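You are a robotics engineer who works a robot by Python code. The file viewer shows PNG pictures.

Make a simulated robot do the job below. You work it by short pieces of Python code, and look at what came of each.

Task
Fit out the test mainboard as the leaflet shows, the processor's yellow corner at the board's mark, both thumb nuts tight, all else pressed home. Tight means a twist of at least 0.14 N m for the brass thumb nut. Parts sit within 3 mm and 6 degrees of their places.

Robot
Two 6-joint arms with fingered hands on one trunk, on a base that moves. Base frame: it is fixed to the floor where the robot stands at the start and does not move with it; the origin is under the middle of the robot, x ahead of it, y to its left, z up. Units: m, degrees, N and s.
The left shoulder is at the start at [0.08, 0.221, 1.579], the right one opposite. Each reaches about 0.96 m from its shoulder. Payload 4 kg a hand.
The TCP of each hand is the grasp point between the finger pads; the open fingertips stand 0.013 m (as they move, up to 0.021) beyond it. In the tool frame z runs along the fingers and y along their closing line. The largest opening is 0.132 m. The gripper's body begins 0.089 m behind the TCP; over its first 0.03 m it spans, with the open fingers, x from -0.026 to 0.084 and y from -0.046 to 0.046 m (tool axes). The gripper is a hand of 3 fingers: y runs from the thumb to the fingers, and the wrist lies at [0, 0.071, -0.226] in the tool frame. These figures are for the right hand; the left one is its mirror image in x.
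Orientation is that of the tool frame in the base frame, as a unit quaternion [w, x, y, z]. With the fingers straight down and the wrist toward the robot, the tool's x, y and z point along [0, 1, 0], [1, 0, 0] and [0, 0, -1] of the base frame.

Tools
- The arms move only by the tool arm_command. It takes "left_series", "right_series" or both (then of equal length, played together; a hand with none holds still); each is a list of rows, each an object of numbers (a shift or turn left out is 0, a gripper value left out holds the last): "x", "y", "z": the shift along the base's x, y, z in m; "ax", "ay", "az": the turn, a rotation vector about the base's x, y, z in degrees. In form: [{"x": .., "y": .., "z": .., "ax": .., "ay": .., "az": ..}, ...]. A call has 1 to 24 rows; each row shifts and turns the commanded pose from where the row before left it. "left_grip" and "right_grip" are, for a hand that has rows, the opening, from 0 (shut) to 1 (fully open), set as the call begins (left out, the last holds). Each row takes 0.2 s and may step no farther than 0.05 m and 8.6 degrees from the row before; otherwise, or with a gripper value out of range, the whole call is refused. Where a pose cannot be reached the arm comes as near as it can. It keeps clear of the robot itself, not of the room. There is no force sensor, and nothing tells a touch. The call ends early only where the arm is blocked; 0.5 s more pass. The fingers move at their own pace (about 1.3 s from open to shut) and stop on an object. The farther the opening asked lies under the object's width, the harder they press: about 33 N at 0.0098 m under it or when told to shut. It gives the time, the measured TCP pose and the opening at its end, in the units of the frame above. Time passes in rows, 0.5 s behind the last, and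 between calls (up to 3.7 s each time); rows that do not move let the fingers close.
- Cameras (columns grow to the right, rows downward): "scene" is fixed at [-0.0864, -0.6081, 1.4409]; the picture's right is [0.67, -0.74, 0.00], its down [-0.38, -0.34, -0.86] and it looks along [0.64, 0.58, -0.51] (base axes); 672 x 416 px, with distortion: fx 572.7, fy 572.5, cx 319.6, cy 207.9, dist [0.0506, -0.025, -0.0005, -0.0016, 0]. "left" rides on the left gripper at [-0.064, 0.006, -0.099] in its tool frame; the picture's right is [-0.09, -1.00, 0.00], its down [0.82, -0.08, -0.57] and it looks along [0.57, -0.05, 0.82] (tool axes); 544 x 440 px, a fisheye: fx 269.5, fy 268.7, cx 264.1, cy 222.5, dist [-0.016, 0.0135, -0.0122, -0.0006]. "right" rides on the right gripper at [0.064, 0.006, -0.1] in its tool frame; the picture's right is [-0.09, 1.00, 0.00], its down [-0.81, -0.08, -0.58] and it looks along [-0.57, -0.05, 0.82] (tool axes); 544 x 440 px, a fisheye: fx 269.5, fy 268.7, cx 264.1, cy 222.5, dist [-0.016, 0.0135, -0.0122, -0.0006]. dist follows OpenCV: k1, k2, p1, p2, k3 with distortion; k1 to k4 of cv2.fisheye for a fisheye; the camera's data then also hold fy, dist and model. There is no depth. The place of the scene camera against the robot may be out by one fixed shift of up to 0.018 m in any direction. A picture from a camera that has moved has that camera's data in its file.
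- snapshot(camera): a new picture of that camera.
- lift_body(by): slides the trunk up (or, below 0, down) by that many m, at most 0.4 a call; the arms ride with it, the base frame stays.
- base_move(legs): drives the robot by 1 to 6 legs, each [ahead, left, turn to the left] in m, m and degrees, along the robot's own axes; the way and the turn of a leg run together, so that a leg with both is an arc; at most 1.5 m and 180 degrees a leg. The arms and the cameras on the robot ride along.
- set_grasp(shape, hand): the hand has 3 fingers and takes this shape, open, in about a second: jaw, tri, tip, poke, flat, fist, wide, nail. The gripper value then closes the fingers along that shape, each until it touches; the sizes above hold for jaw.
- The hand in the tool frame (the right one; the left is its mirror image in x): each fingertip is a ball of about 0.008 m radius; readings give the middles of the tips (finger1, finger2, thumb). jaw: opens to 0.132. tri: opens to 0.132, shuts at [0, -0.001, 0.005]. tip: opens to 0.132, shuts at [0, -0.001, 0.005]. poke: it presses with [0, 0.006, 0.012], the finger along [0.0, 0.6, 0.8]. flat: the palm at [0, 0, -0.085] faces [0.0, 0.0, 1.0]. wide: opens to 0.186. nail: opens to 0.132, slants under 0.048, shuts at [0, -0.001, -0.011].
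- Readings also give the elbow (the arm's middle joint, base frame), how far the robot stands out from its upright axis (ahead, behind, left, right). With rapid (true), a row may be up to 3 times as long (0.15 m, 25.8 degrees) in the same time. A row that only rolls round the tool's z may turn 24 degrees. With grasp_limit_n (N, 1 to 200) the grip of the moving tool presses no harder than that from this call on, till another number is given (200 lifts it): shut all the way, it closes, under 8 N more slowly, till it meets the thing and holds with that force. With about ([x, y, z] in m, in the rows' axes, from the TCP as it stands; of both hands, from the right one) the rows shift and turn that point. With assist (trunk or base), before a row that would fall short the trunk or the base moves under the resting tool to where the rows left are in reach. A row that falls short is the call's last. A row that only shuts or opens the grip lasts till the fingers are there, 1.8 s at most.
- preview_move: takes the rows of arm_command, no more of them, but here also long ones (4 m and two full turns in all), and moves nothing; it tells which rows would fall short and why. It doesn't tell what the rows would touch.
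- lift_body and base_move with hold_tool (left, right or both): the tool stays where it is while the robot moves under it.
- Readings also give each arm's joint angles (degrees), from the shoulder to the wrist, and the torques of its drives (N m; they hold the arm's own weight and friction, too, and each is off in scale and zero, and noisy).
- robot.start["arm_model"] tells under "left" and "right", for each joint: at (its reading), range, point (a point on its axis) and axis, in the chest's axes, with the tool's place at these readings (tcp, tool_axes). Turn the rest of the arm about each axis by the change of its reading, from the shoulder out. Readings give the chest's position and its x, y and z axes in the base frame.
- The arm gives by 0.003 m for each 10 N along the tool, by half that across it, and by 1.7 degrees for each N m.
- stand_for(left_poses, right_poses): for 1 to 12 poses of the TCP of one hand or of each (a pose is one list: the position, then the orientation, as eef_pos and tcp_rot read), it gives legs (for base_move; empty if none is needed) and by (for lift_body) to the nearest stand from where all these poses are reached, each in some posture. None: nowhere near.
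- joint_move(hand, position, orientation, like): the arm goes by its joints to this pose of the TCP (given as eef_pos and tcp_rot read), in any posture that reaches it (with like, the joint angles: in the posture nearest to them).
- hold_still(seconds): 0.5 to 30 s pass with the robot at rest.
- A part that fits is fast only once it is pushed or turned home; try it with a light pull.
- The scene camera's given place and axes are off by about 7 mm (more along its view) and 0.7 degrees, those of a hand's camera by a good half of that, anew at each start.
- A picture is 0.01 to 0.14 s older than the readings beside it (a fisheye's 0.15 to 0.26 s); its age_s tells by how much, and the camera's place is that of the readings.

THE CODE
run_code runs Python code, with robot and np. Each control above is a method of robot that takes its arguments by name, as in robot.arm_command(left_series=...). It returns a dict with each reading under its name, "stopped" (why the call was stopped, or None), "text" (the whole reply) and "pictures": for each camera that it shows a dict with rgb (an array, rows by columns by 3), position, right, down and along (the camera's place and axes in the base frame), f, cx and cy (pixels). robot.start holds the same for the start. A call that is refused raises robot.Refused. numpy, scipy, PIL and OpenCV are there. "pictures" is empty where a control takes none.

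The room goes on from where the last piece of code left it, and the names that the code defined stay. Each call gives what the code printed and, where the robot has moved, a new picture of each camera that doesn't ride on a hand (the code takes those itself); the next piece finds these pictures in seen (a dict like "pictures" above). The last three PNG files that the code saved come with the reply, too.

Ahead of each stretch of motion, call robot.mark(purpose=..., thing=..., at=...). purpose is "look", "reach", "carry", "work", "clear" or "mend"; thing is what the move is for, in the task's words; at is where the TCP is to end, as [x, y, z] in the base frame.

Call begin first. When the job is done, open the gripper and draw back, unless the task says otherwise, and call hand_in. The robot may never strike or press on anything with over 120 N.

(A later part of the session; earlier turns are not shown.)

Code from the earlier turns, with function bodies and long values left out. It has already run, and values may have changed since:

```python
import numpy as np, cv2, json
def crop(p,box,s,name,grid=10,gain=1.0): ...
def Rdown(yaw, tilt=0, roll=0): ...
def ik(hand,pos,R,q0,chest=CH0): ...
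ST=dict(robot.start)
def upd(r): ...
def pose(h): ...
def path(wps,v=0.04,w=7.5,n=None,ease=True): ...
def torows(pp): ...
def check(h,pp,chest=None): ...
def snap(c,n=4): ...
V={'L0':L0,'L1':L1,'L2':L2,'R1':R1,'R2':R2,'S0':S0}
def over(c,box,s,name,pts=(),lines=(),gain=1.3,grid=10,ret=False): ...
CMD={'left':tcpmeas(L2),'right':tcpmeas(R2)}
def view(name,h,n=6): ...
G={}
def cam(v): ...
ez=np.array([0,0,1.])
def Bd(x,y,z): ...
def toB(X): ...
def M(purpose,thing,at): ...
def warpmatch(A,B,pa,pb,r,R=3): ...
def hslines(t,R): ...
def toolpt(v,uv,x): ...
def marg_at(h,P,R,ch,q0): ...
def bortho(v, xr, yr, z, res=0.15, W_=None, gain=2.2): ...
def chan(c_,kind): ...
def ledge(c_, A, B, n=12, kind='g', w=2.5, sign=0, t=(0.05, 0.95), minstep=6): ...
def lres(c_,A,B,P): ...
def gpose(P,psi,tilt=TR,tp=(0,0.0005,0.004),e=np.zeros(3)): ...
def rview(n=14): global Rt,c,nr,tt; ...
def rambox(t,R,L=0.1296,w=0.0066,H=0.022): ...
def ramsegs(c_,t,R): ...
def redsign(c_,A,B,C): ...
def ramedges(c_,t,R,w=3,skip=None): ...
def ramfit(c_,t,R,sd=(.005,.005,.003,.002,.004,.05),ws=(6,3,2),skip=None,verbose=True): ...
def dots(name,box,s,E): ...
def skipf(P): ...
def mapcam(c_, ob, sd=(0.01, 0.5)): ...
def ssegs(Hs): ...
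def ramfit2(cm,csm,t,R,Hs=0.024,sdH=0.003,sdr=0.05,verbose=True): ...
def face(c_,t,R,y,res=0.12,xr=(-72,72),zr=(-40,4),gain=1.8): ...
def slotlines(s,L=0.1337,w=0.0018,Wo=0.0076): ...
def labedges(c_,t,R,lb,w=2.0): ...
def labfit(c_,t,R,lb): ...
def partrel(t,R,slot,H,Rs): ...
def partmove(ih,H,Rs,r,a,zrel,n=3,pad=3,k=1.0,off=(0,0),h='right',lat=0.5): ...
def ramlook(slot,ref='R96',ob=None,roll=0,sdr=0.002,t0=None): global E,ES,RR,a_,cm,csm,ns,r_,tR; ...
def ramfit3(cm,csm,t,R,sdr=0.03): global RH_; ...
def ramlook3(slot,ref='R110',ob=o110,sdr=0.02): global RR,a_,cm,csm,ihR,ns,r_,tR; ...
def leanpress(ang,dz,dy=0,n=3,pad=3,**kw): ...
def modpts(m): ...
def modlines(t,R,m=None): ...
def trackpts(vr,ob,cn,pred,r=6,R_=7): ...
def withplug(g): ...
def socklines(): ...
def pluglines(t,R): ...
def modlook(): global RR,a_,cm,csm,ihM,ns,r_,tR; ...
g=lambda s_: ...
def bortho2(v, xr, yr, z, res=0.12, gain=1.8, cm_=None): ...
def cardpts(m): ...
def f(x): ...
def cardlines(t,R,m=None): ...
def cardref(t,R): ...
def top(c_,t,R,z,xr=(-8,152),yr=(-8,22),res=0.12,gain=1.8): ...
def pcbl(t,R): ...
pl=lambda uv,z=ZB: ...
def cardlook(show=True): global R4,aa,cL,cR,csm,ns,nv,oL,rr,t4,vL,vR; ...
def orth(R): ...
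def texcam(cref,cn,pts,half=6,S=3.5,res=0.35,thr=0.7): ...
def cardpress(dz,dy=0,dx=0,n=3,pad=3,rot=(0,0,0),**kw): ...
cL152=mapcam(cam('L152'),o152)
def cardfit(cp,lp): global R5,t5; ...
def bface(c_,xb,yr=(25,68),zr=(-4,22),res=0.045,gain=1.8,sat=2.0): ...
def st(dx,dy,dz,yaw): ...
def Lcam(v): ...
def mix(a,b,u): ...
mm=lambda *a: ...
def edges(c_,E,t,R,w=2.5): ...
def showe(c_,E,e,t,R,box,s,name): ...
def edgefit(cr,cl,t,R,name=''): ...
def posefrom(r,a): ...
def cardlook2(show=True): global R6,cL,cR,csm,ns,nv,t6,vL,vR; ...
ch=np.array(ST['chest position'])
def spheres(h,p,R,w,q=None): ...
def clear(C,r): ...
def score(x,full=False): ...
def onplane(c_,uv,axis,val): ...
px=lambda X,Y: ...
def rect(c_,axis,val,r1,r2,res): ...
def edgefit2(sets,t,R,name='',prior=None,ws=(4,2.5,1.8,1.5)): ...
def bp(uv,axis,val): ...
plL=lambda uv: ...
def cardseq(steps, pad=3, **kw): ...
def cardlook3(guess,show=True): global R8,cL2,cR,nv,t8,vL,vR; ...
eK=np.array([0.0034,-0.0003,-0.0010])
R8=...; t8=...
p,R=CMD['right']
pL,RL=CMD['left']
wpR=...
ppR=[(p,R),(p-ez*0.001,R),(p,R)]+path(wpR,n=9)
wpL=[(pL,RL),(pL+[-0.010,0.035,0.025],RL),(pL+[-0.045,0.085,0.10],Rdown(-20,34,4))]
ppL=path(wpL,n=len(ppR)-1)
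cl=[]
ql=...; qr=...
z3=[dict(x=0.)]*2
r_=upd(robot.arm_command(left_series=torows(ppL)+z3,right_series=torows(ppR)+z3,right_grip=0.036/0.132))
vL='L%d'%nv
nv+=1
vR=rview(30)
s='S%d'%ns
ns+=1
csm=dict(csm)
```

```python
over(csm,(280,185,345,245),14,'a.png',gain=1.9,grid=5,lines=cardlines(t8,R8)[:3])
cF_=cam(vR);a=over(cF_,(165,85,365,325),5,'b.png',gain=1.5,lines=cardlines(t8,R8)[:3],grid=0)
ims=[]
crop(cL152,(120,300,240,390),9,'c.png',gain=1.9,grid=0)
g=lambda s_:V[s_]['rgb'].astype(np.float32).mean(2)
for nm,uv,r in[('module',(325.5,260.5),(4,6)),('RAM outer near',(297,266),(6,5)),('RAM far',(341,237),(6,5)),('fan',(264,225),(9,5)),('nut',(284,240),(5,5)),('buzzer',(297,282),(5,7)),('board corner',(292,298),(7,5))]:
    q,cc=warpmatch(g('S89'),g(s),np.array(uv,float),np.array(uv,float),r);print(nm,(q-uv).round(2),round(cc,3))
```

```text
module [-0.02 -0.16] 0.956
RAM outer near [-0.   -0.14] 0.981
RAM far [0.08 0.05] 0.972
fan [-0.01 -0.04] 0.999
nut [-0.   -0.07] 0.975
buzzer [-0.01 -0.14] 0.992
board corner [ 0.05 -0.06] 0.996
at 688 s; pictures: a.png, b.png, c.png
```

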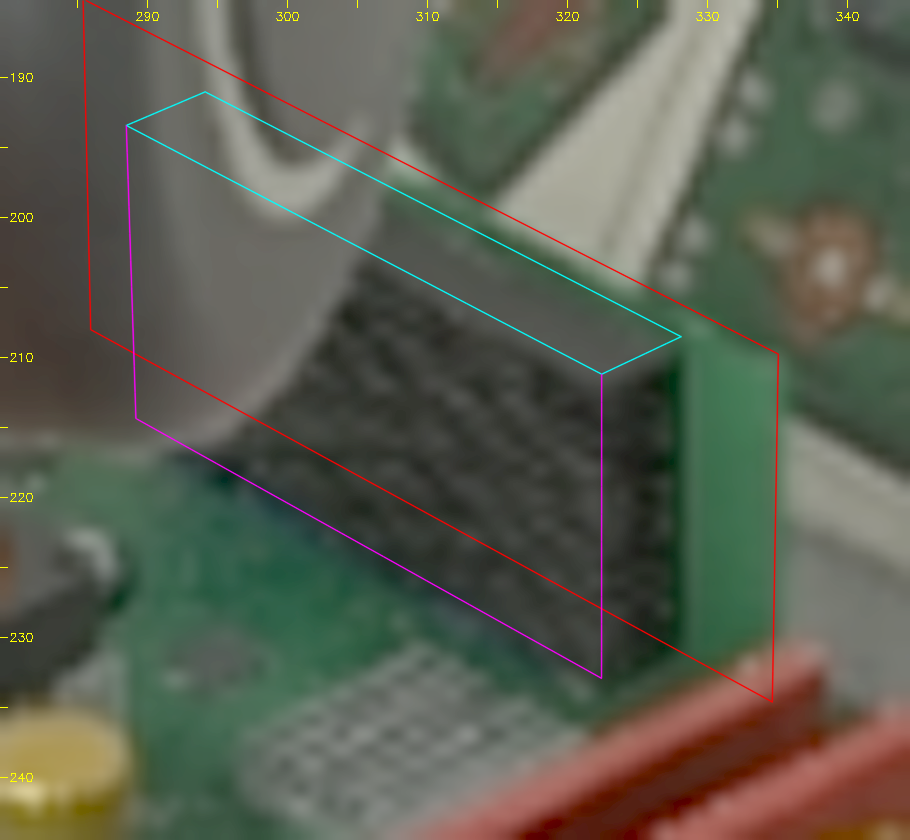

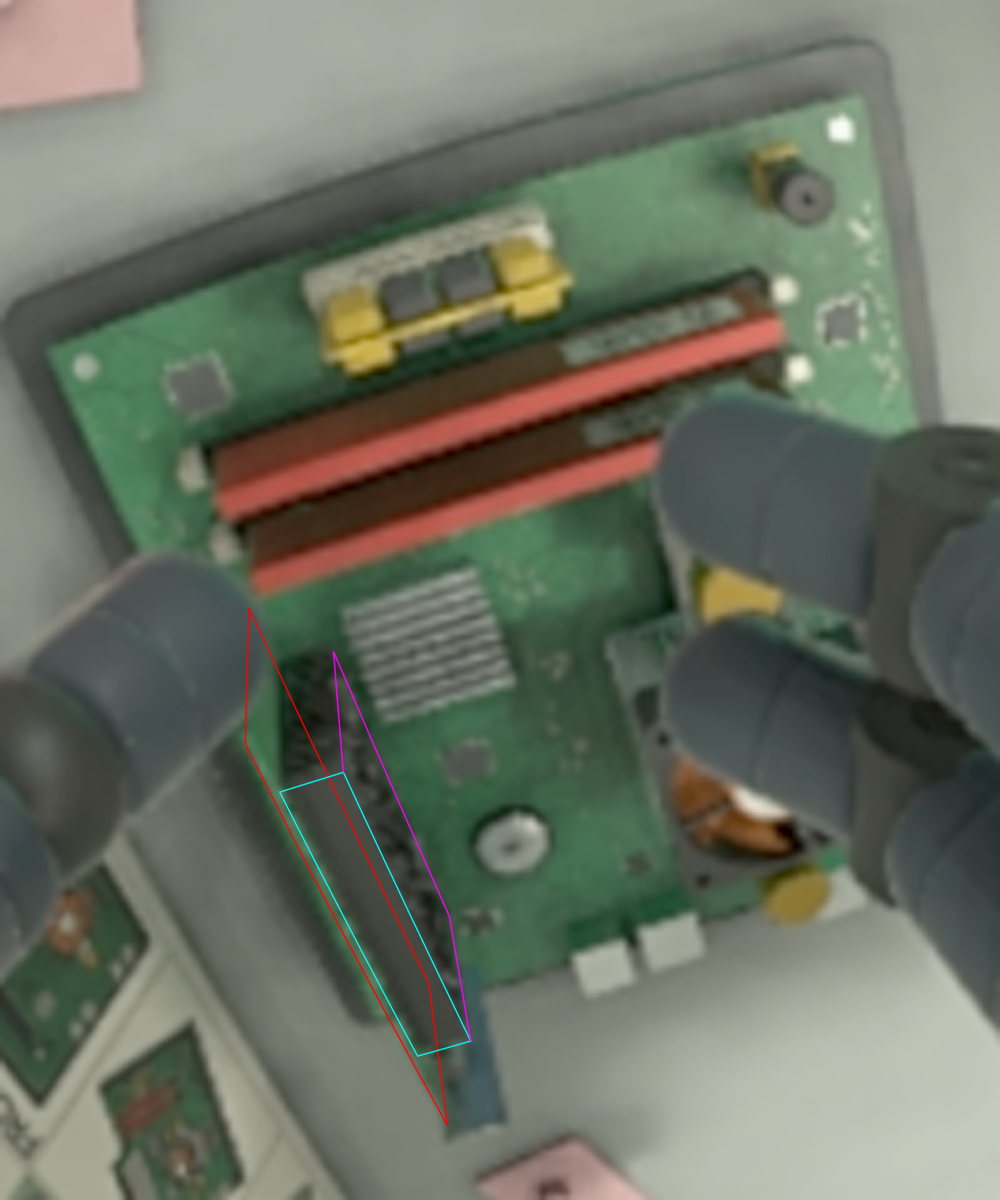

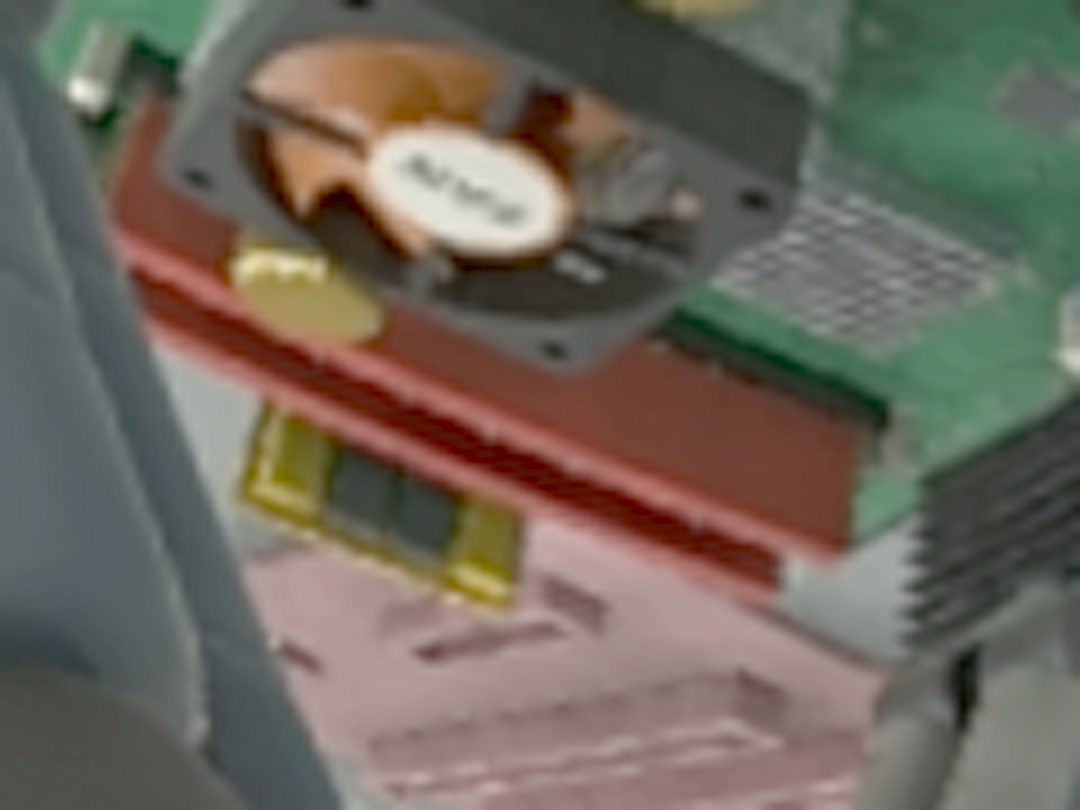

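```python
f1,n1,f2,n2=[toB(G[k])[0] for k in('r1f','r1n','r2f','r2n')];print(f1,n1,f2,n2)
zt=(0.851-Bd(0,0,0)[2])*1e3;L=[]
for f_,n_ in((f1,n1),(f2,n2)):
    u=(f_-n_)/np.linalg.norm(f_-n_);a=n_+u*5.7;b=f_-u*5.7
    L.append([Bd(a[0],a[1]-3,zt),Bd(b[0],b[1]-3,zt),Bd(b[0],b[1]+3,zt),Bd(a[0],a[1]+3,zt),Bd(a[0],a[1]-3,zt)])
over(csm,(278,226,355,296),13,'a.png',gain=1.8,grid=0,lines=L)
over(cL152,(125,315,225,380),10,'b.png',gain=1.9,grid=0,lines=L)
```

```text
[ 112.  -109.     8.5] [ -32.6 -108.3    8.8] [112.2 -88.1   8.7] [-32.6 -87.4   9. ]
at 688 s; pictures: a.png, b.png
```

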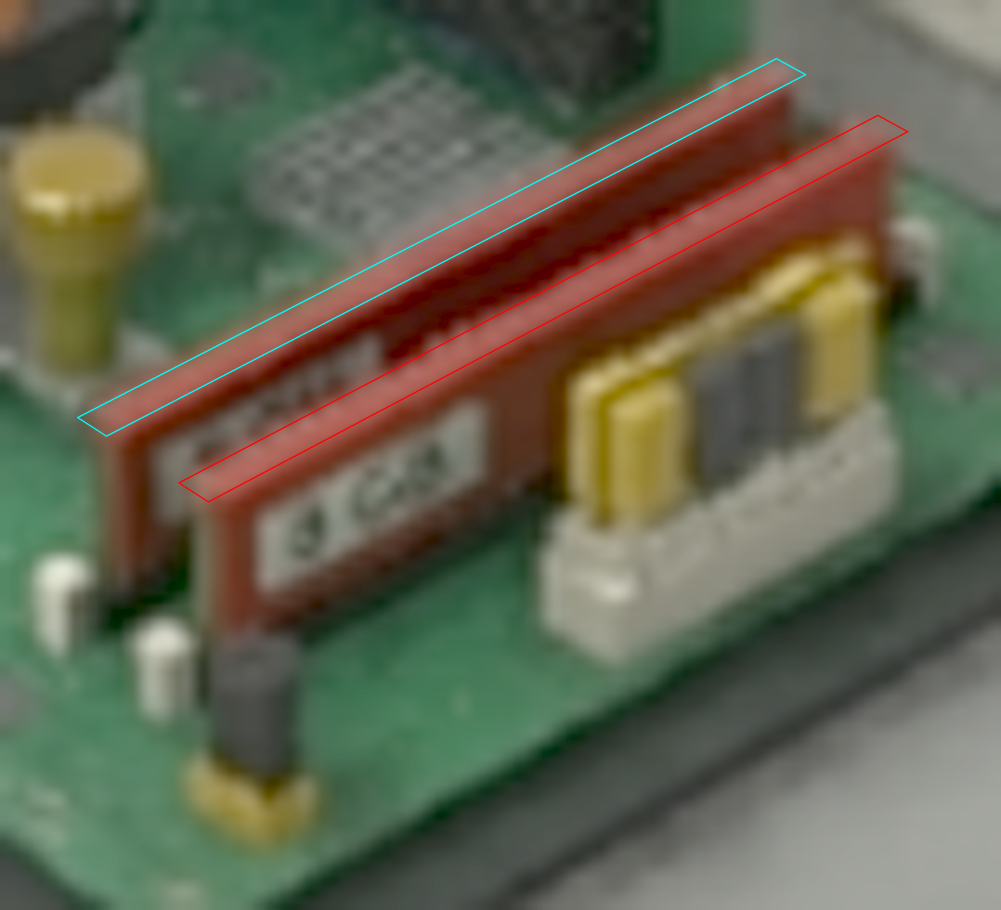

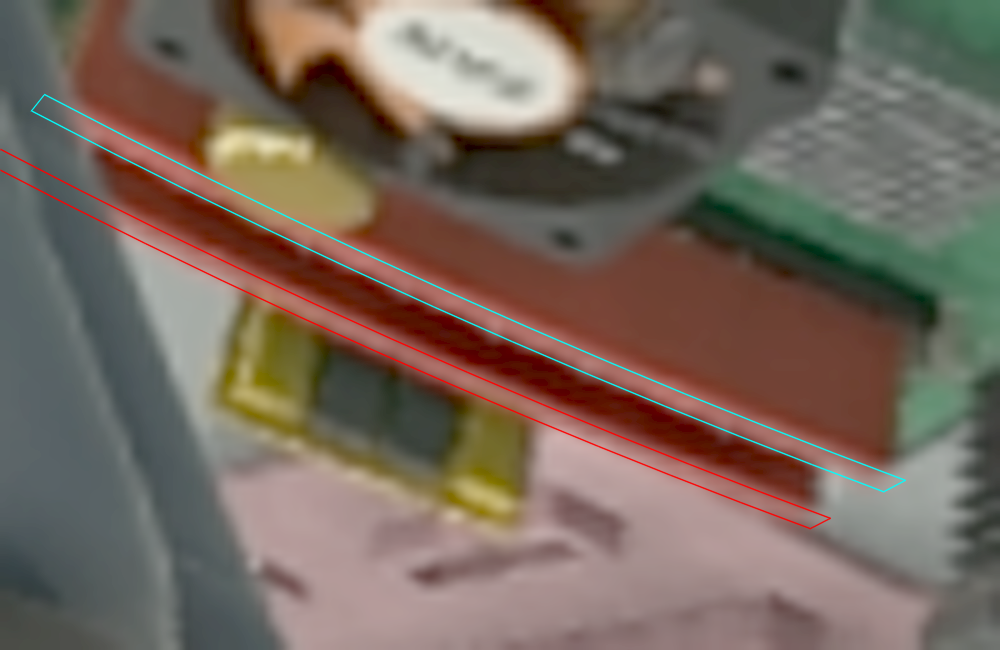

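Request:
hand_in()

```text
Handed in.
```

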